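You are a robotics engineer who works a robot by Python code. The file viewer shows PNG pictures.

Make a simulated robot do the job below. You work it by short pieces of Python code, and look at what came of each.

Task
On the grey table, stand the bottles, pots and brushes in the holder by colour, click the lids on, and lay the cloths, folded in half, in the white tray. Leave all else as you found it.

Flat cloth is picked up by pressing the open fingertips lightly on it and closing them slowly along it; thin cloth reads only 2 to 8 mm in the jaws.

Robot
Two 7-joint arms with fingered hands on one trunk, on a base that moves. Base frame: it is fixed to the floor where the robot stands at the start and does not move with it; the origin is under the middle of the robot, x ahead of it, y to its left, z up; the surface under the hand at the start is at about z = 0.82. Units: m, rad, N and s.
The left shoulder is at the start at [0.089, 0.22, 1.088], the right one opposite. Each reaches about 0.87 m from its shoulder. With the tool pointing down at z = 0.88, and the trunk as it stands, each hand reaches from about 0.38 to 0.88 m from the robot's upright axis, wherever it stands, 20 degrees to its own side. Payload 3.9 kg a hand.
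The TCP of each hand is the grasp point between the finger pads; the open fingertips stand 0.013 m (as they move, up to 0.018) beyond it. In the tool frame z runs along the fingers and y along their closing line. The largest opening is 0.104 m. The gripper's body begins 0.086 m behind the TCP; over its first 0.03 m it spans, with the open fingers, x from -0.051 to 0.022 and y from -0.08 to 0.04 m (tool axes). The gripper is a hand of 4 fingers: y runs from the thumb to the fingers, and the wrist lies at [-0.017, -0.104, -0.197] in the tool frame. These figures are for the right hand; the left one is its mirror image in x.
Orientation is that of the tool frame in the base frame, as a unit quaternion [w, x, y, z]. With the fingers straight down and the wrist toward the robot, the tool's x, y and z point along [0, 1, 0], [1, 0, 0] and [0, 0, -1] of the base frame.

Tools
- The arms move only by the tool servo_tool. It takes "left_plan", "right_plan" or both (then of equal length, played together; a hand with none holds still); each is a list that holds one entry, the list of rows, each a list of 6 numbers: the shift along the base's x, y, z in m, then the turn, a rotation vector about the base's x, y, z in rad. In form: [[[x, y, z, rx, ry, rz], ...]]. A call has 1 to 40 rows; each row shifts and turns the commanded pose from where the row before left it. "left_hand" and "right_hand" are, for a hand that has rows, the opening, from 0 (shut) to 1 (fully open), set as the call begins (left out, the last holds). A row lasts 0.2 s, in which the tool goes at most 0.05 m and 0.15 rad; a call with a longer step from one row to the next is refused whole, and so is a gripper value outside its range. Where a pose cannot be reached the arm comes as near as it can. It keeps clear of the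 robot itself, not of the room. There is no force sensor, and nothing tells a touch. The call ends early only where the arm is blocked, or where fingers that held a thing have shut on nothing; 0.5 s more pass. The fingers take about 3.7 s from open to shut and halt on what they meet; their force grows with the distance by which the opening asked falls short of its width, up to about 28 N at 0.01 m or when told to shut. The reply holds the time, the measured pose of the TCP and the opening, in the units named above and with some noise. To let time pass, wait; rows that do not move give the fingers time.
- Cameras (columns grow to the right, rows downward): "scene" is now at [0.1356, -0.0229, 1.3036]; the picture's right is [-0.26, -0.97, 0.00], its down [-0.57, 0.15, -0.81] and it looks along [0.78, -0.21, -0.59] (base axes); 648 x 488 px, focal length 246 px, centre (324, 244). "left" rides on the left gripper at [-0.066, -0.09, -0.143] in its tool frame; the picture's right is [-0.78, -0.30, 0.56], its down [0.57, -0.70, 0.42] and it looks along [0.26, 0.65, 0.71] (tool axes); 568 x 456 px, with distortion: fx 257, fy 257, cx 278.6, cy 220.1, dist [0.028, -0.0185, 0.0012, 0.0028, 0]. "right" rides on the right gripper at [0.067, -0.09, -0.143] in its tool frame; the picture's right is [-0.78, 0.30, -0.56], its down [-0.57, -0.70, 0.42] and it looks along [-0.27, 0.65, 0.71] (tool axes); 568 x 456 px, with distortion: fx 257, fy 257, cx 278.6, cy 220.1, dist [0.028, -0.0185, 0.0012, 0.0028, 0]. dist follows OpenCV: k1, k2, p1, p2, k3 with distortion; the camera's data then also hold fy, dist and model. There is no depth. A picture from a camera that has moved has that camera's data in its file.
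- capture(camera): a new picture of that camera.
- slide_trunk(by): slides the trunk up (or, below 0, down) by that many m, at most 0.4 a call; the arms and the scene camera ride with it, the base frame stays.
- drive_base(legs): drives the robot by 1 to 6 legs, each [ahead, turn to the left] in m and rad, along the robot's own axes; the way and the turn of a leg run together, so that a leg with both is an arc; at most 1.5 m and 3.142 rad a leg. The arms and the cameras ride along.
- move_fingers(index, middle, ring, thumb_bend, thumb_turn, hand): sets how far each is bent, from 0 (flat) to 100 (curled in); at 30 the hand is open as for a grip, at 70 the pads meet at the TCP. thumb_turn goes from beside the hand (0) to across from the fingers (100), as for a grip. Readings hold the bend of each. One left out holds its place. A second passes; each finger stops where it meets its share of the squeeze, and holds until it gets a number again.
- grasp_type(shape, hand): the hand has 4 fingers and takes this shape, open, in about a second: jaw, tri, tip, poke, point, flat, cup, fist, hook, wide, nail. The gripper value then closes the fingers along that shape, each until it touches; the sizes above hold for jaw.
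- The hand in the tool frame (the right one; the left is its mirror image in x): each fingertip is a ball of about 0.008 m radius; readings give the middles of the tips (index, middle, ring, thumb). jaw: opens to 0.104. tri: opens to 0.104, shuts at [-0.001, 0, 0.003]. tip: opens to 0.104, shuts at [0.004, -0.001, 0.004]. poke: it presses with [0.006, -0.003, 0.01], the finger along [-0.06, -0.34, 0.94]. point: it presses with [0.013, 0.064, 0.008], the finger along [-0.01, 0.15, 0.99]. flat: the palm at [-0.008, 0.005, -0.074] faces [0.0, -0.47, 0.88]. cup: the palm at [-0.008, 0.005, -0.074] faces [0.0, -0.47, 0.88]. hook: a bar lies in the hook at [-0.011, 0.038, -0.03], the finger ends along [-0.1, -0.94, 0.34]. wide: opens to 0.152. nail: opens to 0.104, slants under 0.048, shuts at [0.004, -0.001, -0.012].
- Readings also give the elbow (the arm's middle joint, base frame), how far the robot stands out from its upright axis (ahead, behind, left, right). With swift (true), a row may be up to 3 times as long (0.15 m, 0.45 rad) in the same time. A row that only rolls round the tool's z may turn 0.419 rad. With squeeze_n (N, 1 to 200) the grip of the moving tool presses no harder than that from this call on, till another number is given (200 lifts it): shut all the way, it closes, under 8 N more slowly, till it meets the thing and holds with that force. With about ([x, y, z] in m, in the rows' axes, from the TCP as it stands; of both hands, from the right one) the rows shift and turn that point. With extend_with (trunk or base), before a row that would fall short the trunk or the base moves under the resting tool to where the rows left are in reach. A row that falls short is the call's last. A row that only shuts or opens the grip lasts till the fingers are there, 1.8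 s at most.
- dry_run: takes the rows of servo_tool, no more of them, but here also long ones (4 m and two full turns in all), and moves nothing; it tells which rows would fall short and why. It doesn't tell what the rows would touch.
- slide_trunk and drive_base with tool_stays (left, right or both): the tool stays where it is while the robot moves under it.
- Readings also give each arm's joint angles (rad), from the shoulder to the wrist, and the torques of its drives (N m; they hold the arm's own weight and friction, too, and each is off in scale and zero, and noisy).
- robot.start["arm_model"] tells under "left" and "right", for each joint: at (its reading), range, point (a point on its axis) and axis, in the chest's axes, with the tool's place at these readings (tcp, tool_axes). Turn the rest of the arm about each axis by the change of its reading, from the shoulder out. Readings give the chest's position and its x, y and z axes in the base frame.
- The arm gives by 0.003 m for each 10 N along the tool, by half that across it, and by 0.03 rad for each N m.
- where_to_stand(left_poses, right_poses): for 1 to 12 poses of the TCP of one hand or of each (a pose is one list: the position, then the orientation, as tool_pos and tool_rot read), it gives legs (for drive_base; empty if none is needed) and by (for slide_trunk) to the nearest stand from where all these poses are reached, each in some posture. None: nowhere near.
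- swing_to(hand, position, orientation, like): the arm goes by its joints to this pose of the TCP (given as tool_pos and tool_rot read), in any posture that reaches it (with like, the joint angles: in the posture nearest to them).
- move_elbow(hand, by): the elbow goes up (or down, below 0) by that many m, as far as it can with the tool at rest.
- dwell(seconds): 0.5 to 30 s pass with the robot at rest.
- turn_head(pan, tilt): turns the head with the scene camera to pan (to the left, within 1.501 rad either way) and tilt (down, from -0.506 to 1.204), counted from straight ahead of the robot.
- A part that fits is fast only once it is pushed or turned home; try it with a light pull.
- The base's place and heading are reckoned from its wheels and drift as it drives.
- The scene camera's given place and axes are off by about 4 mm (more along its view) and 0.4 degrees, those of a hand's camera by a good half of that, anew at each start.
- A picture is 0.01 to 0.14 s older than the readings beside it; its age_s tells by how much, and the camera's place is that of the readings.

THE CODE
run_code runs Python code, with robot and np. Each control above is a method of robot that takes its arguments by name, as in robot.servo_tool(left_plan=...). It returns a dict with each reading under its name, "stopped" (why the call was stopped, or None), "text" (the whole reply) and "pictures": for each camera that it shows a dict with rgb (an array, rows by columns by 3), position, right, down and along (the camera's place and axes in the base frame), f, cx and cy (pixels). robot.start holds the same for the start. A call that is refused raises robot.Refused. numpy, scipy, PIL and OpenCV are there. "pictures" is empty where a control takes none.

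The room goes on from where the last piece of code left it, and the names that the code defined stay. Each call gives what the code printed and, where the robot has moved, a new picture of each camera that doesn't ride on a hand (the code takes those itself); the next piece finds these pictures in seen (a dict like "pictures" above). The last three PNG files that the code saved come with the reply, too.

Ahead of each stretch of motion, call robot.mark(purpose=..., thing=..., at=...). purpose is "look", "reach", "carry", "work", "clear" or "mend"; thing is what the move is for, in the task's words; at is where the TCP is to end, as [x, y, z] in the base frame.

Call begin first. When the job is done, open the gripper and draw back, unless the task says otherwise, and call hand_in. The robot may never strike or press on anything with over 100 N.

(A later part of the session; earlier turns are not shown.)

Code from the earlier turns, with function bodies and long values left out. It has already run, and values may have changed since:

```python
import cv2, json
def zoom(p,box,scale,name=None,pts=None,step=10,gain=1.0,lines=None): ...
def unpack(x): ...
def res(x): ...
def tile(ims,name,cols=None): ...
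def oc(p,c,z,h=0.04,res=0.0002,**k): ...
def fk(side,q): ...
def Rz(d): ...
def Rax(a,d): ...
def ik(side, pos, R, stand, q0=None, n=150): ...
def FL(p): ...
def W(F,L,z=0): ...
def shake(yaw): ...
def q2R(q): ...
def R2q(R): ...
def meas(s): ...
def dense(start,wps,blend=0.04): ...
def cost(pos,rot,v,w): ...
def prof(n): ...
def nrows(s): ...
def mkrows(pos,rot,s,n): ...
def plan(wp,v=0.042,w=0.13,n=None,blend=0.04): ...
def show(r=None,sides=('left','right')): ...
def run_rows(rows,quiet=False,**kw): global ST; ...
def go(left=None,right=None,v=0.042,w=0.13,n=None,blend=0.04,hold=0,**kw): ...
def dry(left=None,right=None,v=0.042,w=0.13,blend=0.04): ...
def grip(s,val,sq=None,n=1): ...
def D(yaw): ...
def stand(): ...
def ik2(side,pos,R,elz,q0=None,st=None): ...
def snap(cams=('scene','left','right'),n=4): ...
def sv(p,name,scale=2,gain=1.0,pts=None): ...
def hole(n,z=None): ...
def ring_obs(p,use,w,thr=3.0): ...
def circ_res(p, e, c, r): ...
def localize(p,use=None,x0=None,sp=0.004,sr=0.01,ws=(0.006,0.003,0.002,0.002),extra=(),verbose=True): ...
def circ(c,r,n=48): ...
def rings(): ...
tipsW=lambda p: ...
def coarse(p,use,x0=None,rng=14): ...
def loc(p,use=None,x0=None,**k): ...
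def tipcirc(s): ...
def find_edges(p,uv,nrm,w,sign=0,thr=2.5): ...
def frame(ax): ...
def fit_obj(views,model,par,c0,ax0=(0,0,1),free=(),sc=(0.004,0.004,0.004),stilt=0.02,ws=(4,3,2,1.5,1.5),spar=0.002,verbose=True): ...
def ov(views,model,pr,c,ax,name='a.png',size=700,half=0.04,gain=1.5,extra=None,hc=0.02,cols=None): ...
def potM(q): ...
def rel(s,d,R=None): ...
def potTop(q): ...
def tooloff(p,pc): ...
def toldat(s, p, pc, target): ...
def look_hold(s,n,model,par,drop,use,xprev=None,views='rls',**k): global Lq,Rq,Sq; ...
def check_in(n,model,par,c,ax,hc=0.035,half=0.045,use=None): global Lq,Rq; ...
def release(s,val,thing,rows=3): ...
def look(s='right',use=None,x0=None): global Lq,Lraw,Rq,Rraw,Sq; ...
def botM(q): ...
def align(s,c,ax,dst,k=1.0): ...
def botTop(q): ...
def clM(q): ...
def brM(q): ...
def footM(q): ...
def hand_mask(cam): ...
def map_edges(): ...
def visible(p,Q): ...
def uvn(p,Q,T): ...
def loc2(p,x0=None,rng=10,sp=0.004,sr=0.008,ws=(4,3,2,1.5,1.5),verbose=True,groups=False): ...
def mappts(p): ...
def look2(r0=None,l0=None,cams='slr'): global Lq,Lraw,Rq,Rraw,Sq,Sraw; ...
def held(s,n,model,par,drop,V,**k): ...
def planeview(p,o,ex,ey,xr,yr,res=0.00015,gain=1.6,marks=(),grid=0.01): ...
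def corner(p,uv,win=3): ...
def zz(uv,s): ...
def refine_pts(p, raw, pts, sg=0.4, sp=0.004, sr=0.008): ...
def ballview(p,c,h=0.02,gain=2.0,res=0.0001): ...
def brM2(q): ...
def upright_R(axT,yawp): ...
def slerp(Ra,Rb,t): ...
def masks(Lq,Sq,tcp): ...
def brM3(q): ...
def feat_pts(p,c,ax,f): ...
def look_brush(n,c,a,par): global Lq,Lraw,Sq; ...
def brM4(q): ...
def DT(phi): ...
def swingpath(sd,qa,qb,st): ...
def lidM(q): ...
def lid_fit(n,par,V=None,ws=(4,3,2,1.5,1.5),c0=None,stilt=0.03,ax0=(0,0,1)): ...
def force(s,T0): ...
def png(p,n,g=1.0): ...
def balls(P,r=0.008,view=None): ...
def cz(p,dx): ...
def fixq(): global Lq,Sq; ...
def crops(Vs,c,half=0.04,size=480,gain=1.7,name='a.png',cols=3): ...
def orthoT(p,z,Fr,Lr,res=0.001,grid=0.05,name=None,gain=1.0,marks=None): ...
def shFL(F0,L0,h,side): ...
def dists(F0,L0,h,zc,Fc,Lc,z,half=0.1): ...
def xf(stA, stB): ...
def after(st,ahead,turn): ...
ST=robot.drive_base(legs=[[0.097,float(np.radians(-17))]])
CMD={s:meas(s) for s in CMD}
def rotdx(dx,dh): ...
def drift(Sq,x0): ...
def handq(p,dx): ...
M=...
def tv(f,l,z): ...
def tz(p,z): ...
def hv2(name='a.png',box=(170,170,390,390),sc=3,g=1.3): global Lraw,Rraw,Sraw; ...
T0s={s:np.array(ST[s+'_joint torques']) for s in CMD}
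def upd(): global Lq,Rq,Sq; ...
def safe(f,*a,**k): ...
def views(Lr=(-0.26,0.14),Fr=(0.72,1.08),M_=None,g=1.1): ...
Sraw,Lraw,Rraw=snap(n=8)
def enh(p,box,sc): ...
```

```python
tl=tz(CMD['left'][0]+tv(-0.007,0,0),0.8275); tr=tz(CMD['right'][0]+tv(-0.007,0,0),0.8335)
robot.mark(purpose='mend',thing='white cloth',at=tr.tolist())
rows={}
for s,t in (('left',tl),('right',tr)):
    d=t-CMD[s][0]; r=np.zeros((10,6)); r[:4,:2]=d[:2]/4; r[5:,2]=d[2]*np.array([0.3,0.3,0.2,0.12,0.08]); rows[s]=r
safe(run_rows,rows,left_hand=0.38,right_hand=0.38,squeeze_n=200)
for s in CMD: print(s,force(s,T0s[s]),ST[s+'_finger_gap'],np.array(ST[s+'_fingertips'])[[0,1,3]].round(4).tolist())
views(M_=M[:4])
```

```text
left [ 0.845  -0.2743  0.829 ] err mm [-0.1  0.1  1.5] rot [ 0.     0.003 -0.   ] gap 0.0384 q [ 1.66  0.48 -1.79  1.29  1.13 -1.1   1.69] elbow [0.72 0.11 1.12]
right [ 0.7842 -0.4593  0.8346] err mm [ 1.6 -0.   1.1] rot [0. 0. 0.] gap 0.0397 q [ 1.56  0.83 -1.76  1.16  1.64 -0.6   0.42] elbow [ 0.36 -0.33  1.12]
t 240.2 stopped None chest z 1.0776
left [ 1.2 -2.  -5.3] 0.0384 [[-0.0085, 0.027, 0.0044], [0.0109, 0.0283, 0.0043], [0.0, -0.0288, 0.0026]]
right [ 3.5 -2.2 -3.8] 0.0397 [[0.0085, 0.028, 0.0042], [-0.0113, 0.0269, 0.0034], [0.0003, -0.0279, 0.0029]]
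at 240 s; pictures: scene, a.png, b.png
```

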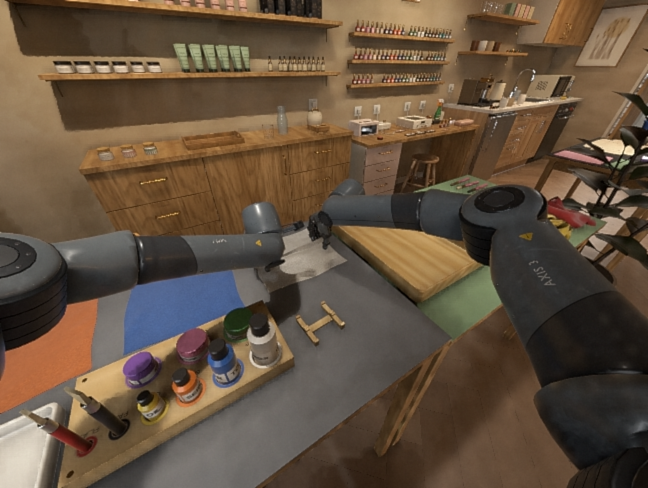

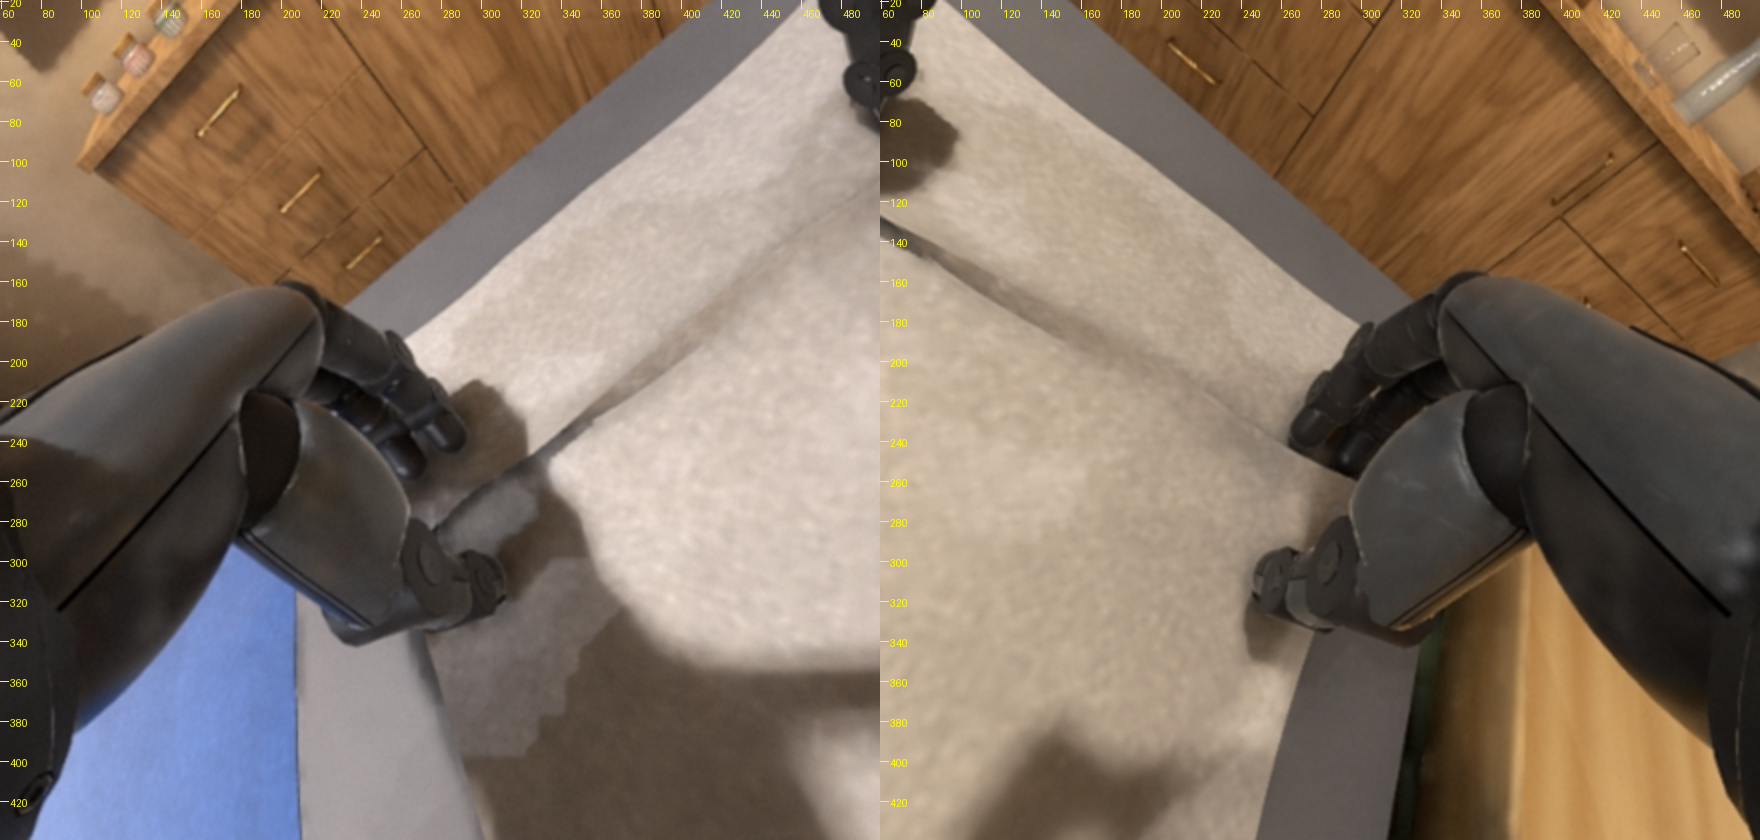

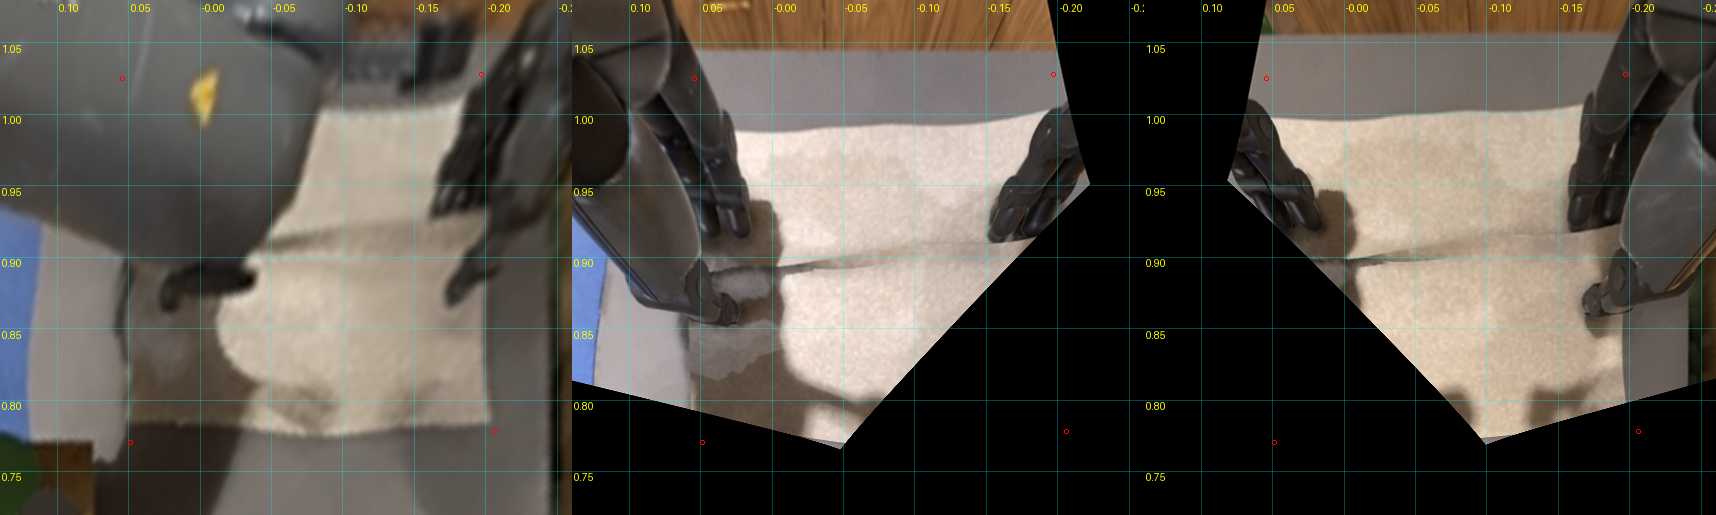

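```python
robot.mark(purpose='work',thing='white cloth',at=CMD['right'][0].tolist())
safe(run_rows,{s:np.zeros((1,6)) for s in CMD},left_hand=0.12,right_hand=0.12)
for s in CMD: print(s,force(s,T0s[s]),ST[s+'_finger_gap'],np.array(ST[s+'_fingertips'])[[0,1,3]].round(4).tolist())
views(M_=M[:4])
tile([zoom(Lraw,(240,220,350,340),7,gain=2.2,step=20),zoom(Rraw,(220,220,330,340),7,gain=1.5,step=20)],'c.png')
```

```text
left [ 0.8447 -0.2742  0.8287] err mm [-0.4  0.2  1.2] rot [ 0.     0.003 -0.   ] gap 0.0134 q [ 1.66  0.48 -1.79  1.29  1.13 -1.1   1.69] elbow [0.72 0.11 1.12]
right [ 0.785  -0.4588  0.8346] err mm [2.4 0.5 1.1] rot [-0.002 -0.004  0.003] gap 0.0141 q [ 1.56  0.82 -1.76  1.16  1.64 -0.6   0.42] elbow [ 0.36 -0.33  1.12]
t 241.3 stopped None chest z 1.0774
left [ 1.5  0.  -4. ] 0.0134 [[-0.0078, 0.0106, 0.0033], [0.0106, 0.0091, 0.0012], [-0.0005, -0.0034, -0.0016]]
right [-0.7 -1.4 -2.5] 0.0141 [[0.0072, 0.0134, 0.0031], [-0.0108, 0.0106, 0.0017], [0.0006, -0.0039, -0.0008]]
at 241 s; pictures: scene, a.png, b.png, c.png
```

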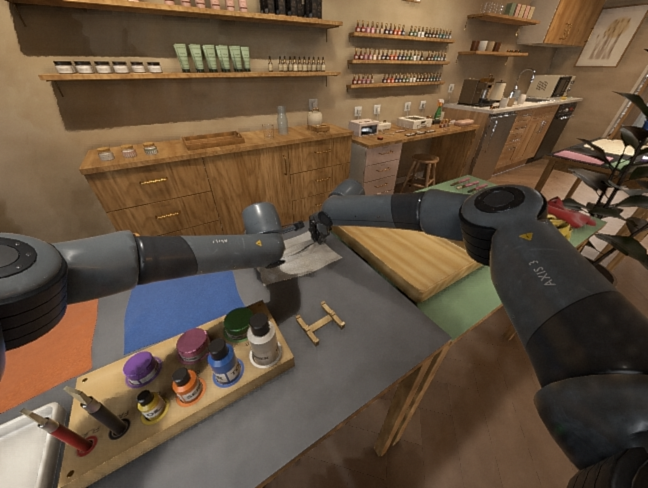

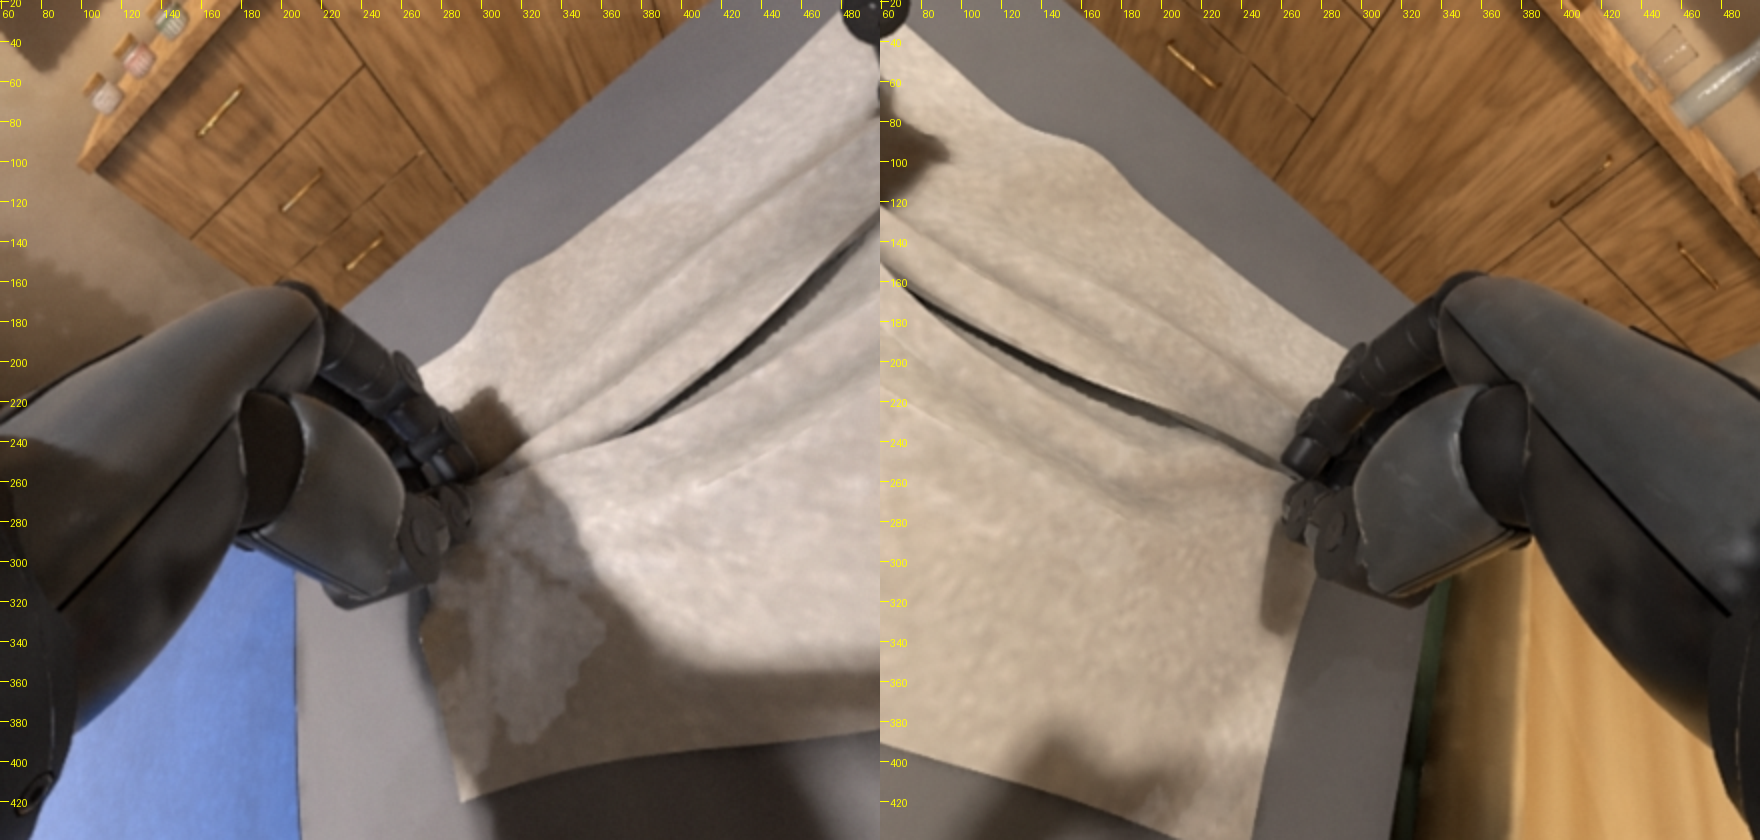

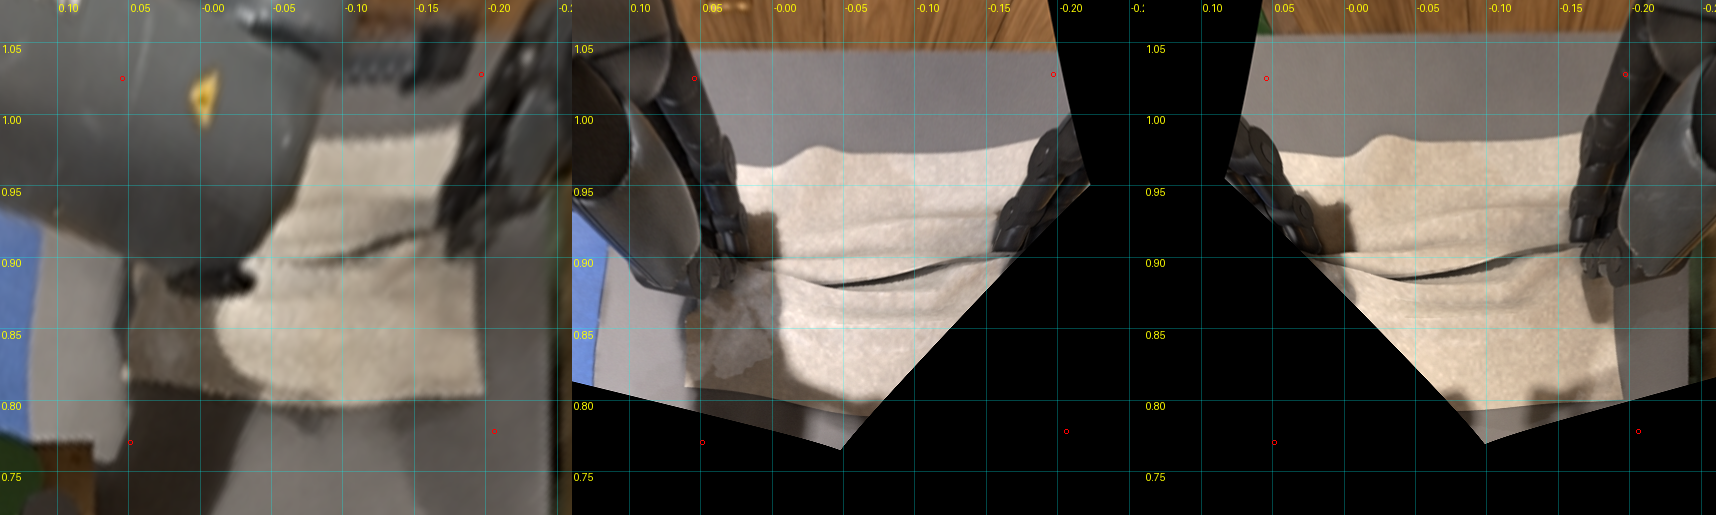

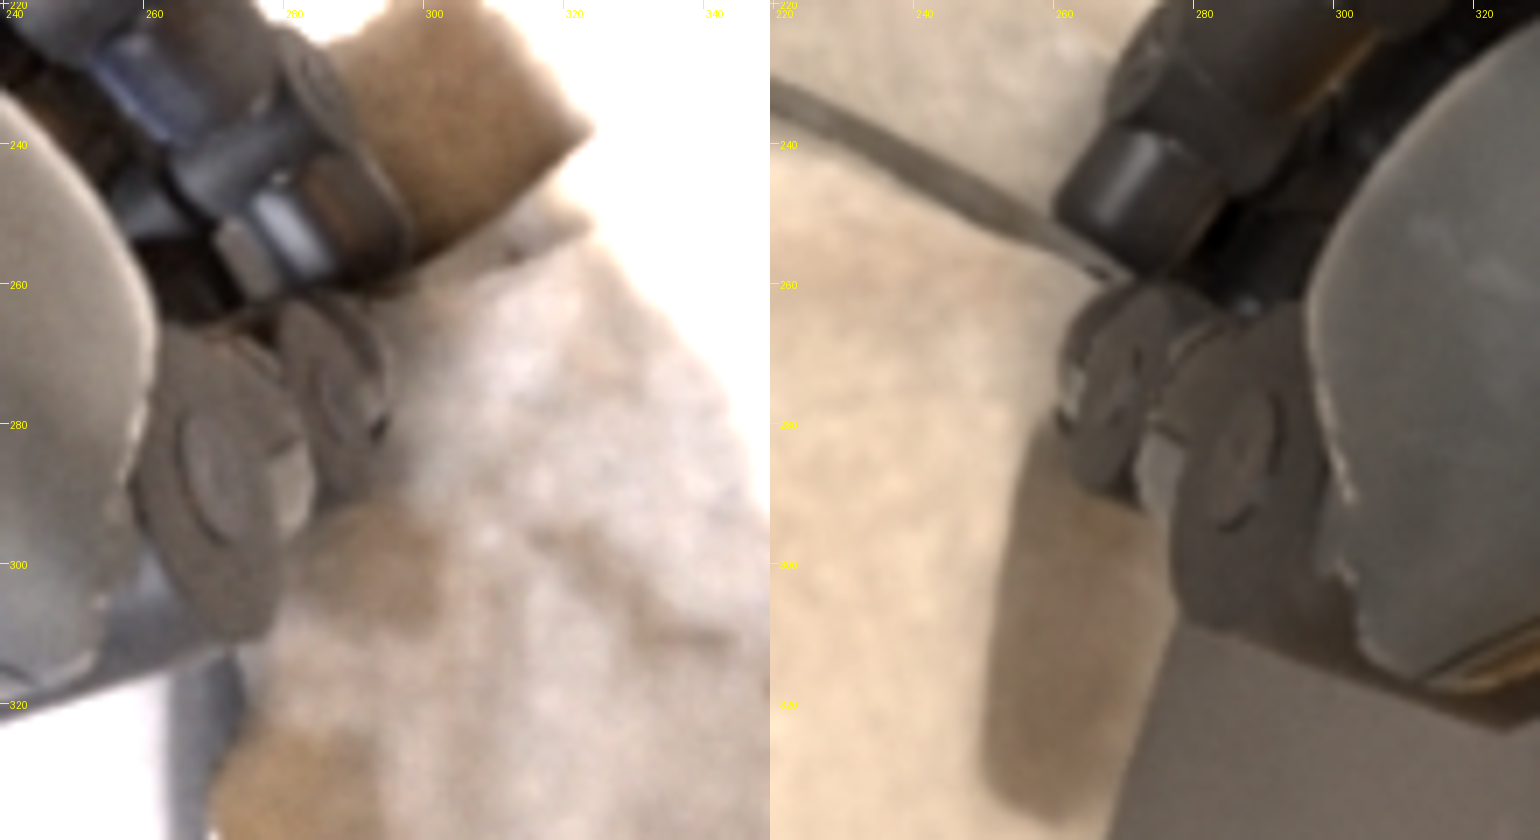

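```python
robot.mark(purpose='work',thing='white cloth',at=(CMD['right'][0]+[0,0,0.04]).tolist())
safe(run_rows,{s:np.array([[0,0,z,0,0,0] for z in (0.003,0.005,0.007,0.008,0.008,0.008)]) for s in CMD})
for s in CMD: print(s,force(s,T0s[s]),ST[s+'_finger_gap'],np.array(ST[s+'_fingertips'])[[0,1,3]].round(4).tolist())
views(M_=M[:4])
tile([zoom(Lraw,(240,220,350,340),7,gain=2.2,step=20),zoom(Rraw,(220,220,330,340),7,gain=1.5,step=20)],'c.png')
```

```text
left [ 0.8452 -0.2748  0.8665] err mm [ 0.1 -0.4  0. ] rot [0.002 0.001 0.003] gap 0.0115 q [ 1.7   0.51 -1.74  1.32  1.18 -1.15  1.64] elbow [0.72 0.12 1.14]
right [ 0.7836 -0.4594  0.8702] err mm [ 1.  -0.1 -2.3] rot [0. 0. 0.] gap 0.0122 q [ 1.62  0.86 -1.76  1.18  1.68 -0.65  0.4 ] elbow [ 0.35 -0.33  1.14]
t 243.0 stopped None chest z 1.0768
left [-0.  -0.3  0.3] 0.0115 [[-0.0075, 0.014, 0.0044], [0.0113, 0.0136, 0.0036], [0.0, -0.0146, 0.0039]]
right [ 5.3 -3.2 -0.7] 0.0122 [[0.0085, 0.0144, 0.0036], [-0.011, 0.0142, 0.0043], [0.0007, -0.0146, 0.0033]]
at 243 s; pictures: scene, a.png, b.png, c.png
```

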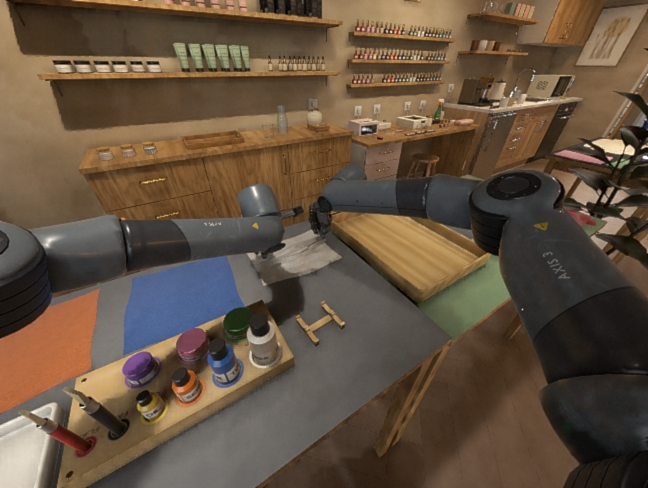

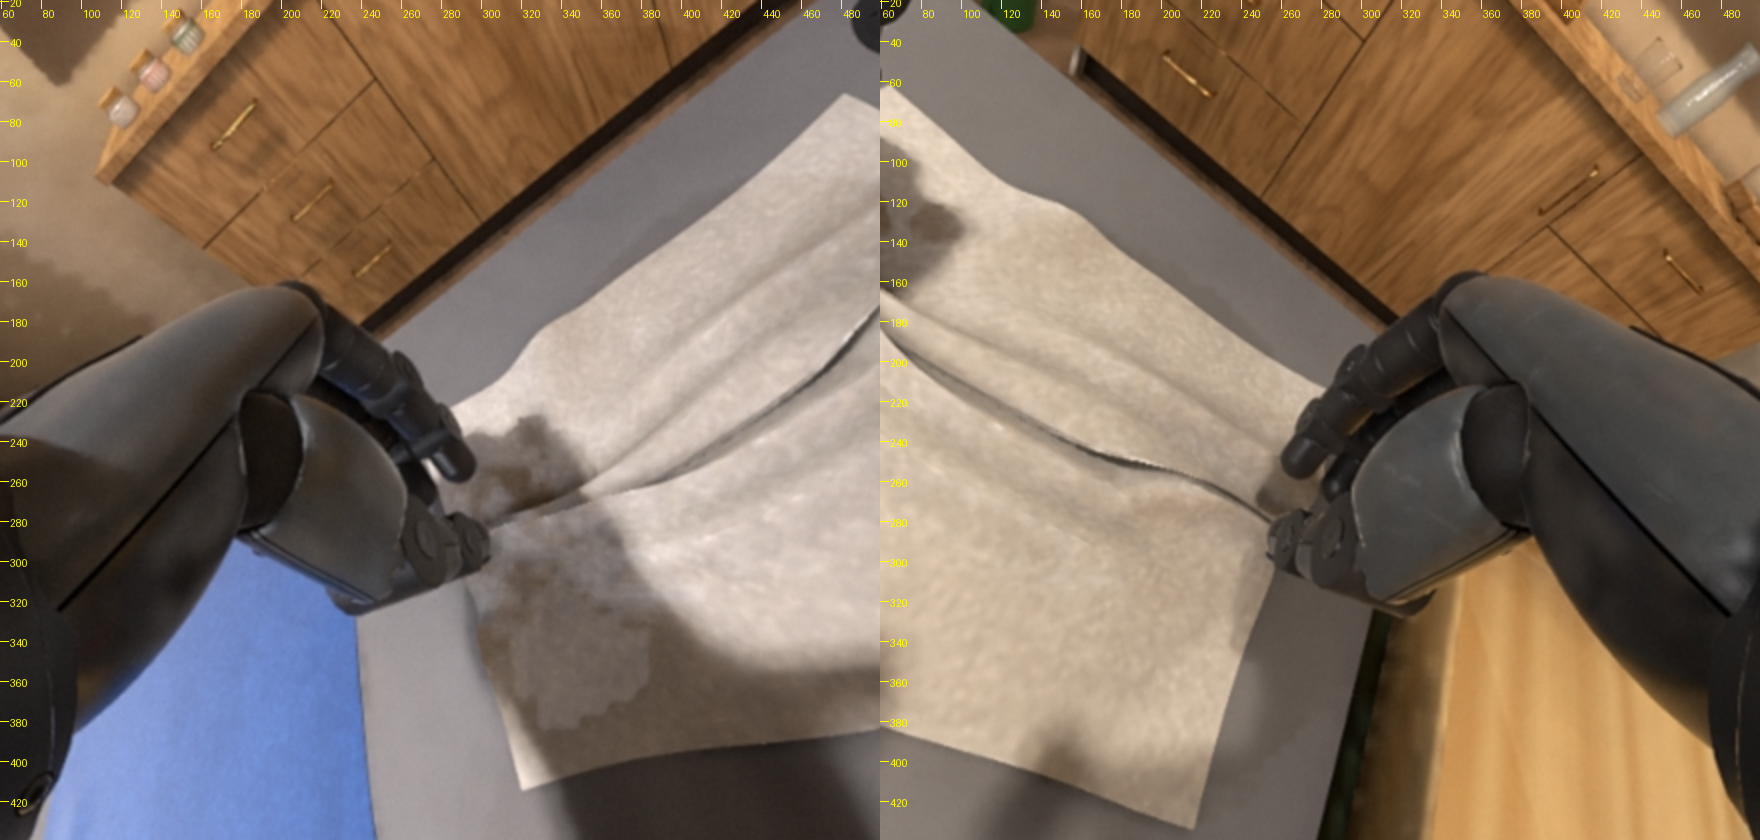

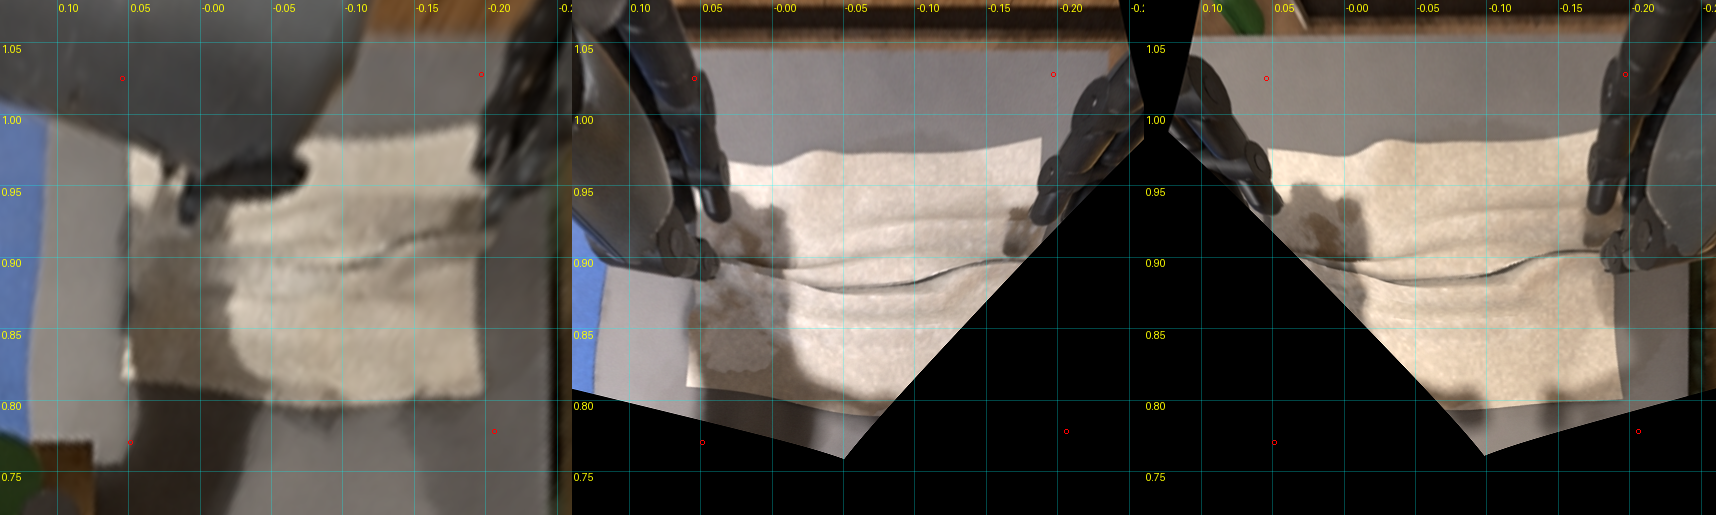

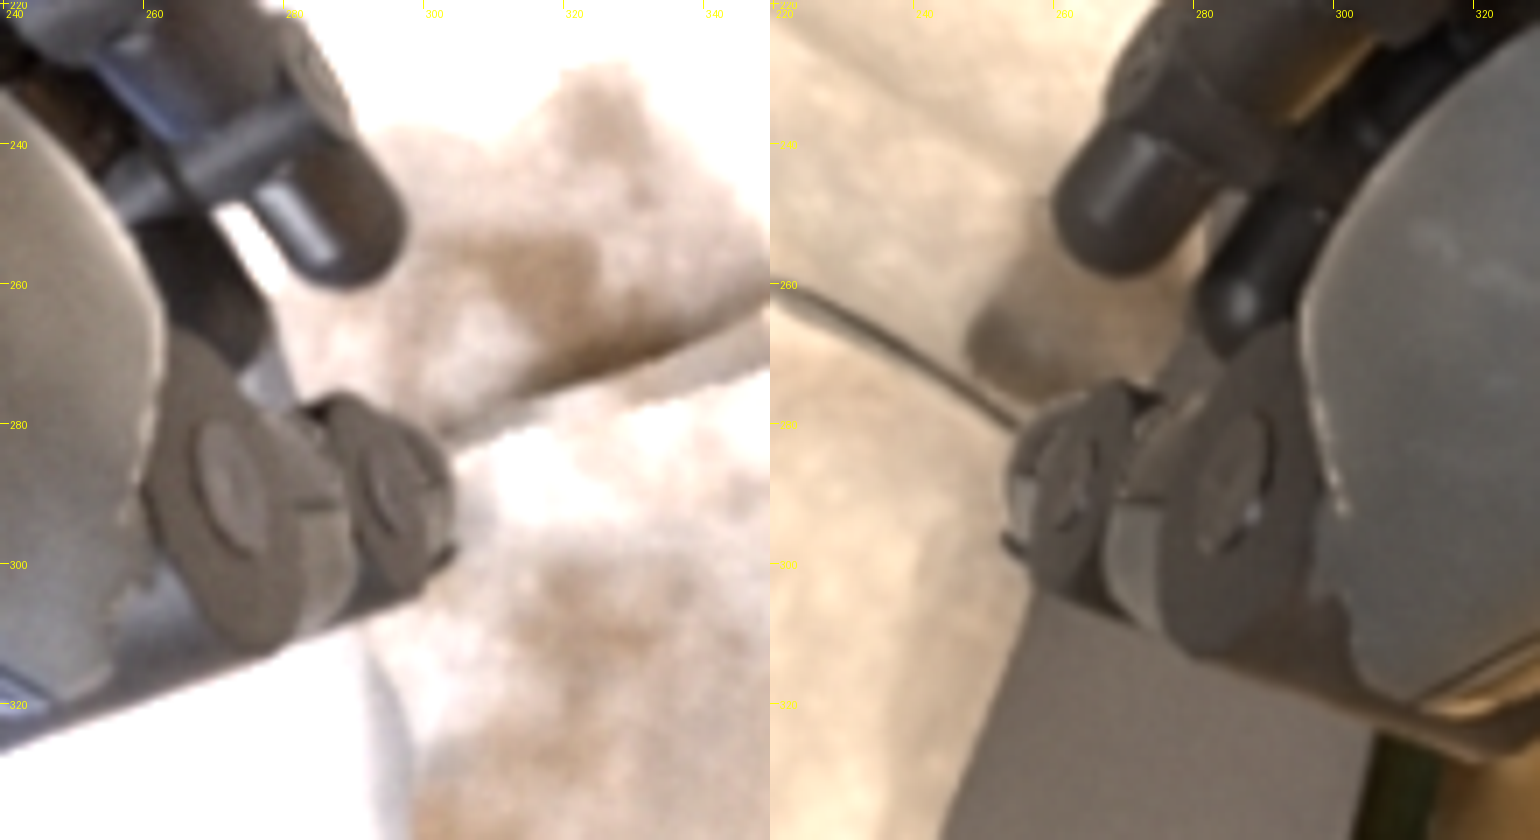

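```python
robot.mark(purpose='mend',thing='white cloth',at=tz(CMD['right'][0],0.834).tolist())
rows={}
for s,z in (('left',0.8285),('right',0.8345)):
    d=z-CMD[s][0][2]; r=np.zeros((6,6)); r[:,2]=d*np.array([0.15,0.25,0.25,0.18,0.11,0.06]); rows[s]=r
safe(run_rows,rows,left_hand=0.27,right_hand=0.27)
for s in CMD: print(s,force(s,T0s[s]),ST[s+'_finger_gap'],np.array(ST[s+'_fingertips'])[[0,1,3]].round(4).tolist())
r=np.zeros((12,6)); r[:,2]=-0.002/12
safe(run_rows,{'left':r,'right':r},left_hand=1.0,right_hand=0.92)
for s in CMD: print(s,force(s,T0s[s]),ST[s+'_finger_gap'],np.array(ST[s+'_fingertips'])[[0,1,3]].round(4).tolist())
views(M_=M[:4])
```

```text
left [ 0.8449 -0.2748  0.8289] err mm [-0.2 -0.4  0.4] rot [ 0.     0.003 -0.   ] gap 0.0262 q [ 1.64  0.48 -1.76  1.29  1.12 -1.12  1.68] elbow [0.72 0.11 1.12]
right [ 0.784  -0.4598  0.8349] err mm [ 1.4 -0.5  0.4] rot [0. 0. 0.] gap 0.0278 q [ 1.57  0.83 -1.77  1.16  1.64 -0.6   0.42] elbow [ 0.36 -0.33  1.12]
t 244.7 stopped None chest z 1.0769
left [-1.   1.2 -1.5] 0.0262 [[-0.0088, 0.0219, 0.0035], [0.011, 0.0223, 0.0039], [-0.0003, -0.0236, 0.0031]]
right [ 2.4 -1.6 -2. ] 0.0278 [[0.0093, 0.0222, 0.0039], [-0.0111, 0.0215, 0.0045], [-0.0007, -0.0227, 0.0032]]
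left [ 0.8438 -0.2738  0.8281] err mm [-1.3  0.6  1.6] rot [-0.    -0.003  0.   ] gap 0.0954 q [ 1.66  0.48 -1.79  1.3   1.12 -1.1   1.7 ] elbow [0.72 0.11 1.12]
right [ 0.7838 -0.4595  0.8344] err mm [ 1.2 -0.2  1.9] rot [-0.006 -0.009 -0.   ] gap 0.0941 q [ 1.56  0.83 -1.78  1.17  1.63 -0.58  0.43] elbow [ 0.36 -0.33  1.12]
t 252.0 stopped None chest z 1.0769
left [-0.5  2.3 -1.9] 0.0954 [[-0.0118, 0.056, 0.0038], [0.0105, 0.0605, 0.0036], [0.0001, -0.0605, 0.0008]]
right [ 2.4 -2.2 -4. ] 0.0941 [[0.0113, 0.055, 0.004], [-0.0108, 0.0559, 0.0038], [-0.0001, -0.0569, 0.0015]]
at 256 s; pictures: scene, a.png, b.png
```

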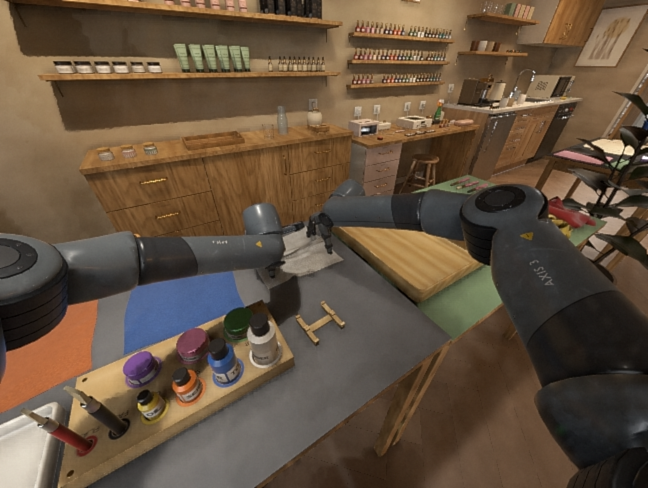

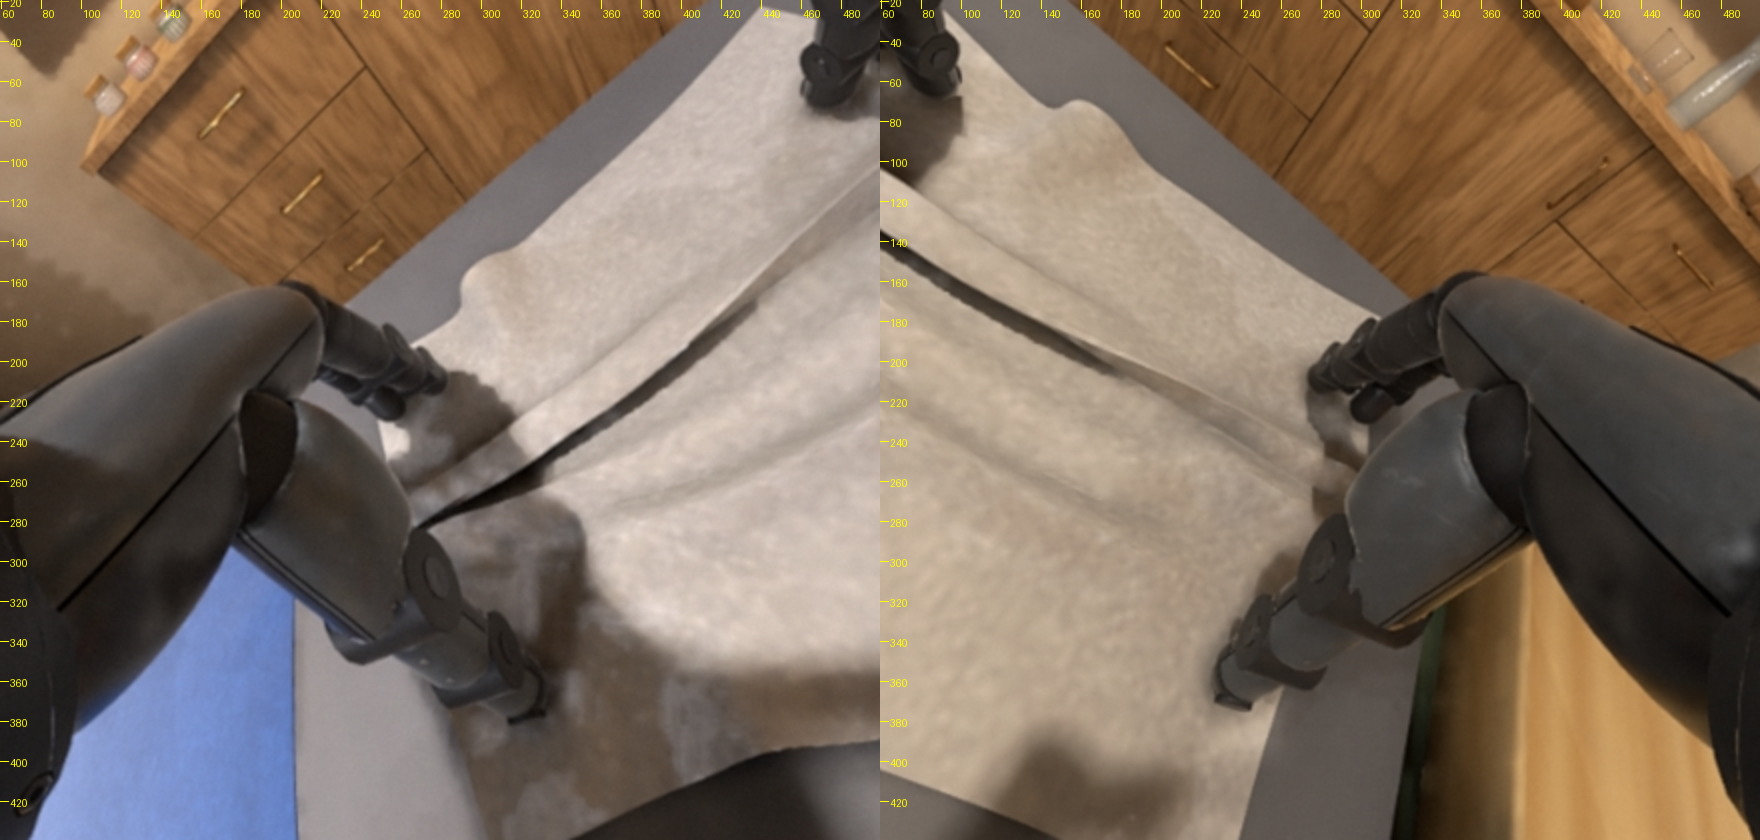

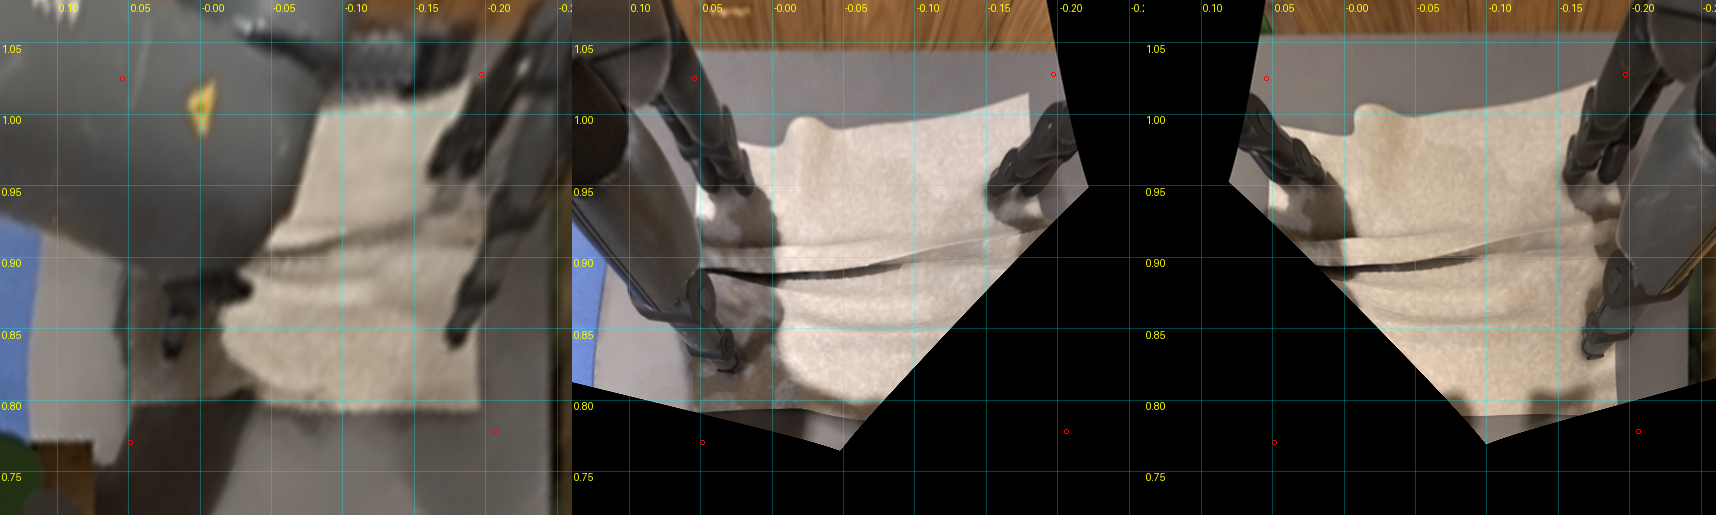

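```python
tl=tz(CMD['left'][0]+tv(0.0,0,0),0.8278); tr=tz(CMD['right'][0]+tv(0.010,0.003,0),0.8337)
robot.mark(purpose='mend',thing='white cloth',at=tr.tolist())
rows={s:np.array([[0,0,0.008,0,0,0],[0,0,0.008,0,0,0]]) for s in CMD}
safe(run_rows,rows,quiet=True)
rows={}
for s,t in (('left',tl),('right',tr)):
    d=t-CMD[s][0]; r=np.zeros((15,6)); r[:8,:2]=d[:2]/8; r[10:,2]=d[2]*np.array([0.3,0.3,0.2,0.12,0.08]); rows[s]=r
safe(run_rows,rows,left_hand=0.28,right_hand=0.36)
for s in CMD: print(s,force(s,T0s[s]),ST[s+'_finger_gap'],np.array(ST[s+'_fingertips'])[[0,1,3]].round(4).tolist())
robot.mark(purpose='work',thing='white cloth',at=tr.tolist())
safe(run_rows,{s:np.zeros((1,6)) for s in CMD},left_hand=0.015,right_hand=0.015,squeeze_n=8)
for s in CMD: print(s,force(s,T0s[s]),ST[s+'_finger_gap'],ST[s+'_bend'],np.array(ST[s+'_fingertips'])[[0,1,3]].round(4).tolist())
views(M_=M[:4])
tile([zoom(Lraw,(240,220,350,340),7,gain=2.2,step=20),zoom(Rraw,(220,220,330,340),7,gain=1.5,step=20)],'c.png')
```

```text
left [ 0.8444 -0.2745  0.8289] err mm [-0.7 -0.1  1.1] rot [ 0.     0.003 -0.   ] gap 0.0294 q [ 1.65  0.48 -1.77  1.29  1.12 -1.11  1.68] elbow [0.72 0.11 1.12]
right [ 0.7941 -0.4609  0.835 ] err mm [ 1.1 -1.1  1.3] rot [-0.002 -0.004 -0.   ] gap 0.0368 q [ 1.55  0.78 -1.73  1.08  1.66 -0.62  0.38] elbow [ 0.37 -0.32  1.12]
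t 261.4 stopped None chest z 1.0769
left [-1.   0.2 -2.7] 0.0294 [[-0.0093, 0.0217, 0.0039], [0.0106, 0.0218, 0.0028], [-0.0005, -0.0223, 0.004]]
right [ 3.1 -1.7 -3.3] 0.0368 [[0.0087, 0.0257, 0.0034], [-0.0108, 0.0262, 0.0034], [0.0001, -0.0277, 0.0028]]
left [ 0.8446 -0.2742  0.83  ] err mm [-0.5  0.2  2.2] rot [0. 0. 0.] gap 0.0 q [ 1.65  0.48 -1.77  1.29  1.12 -1.11  1.68] elbow [0.72 0.11 1.12]
right [ 0.7954 -0.4603  0.8354] err mm [ 2.4 -0.5  1.7] rot [-0.004 -0.005 -0.   ] gap 0.0019 q [ 1.54  0.78 -1.73  1.08  1.66 -0.62  0.38] elbow [ 0.37 -0.32  1.12]
t 263.9 stopped None chest z 1.0768
left [-0.6  1.3 -4.4] 0.0 [70.0, 70.0, 100.0, 70.0, 100.0] [[-0.0075, 0.0056, 0.0045], [0.0109, 0.0067, 0.0043], [0.0013, -0.0101, 0.004]]
right [ 0.6 -1.3 -3.9] 0.0019 [71.0, 71.0, 99.0, 64.0, 100.0] [[0.0079, 0.0034, 0.0045], [-0.0101, 0.0023, 0.0029], [-0.0001, -0.0155, 0.0022]]
at 264 s; pictures: scene, a.png, b.png, c.png
```

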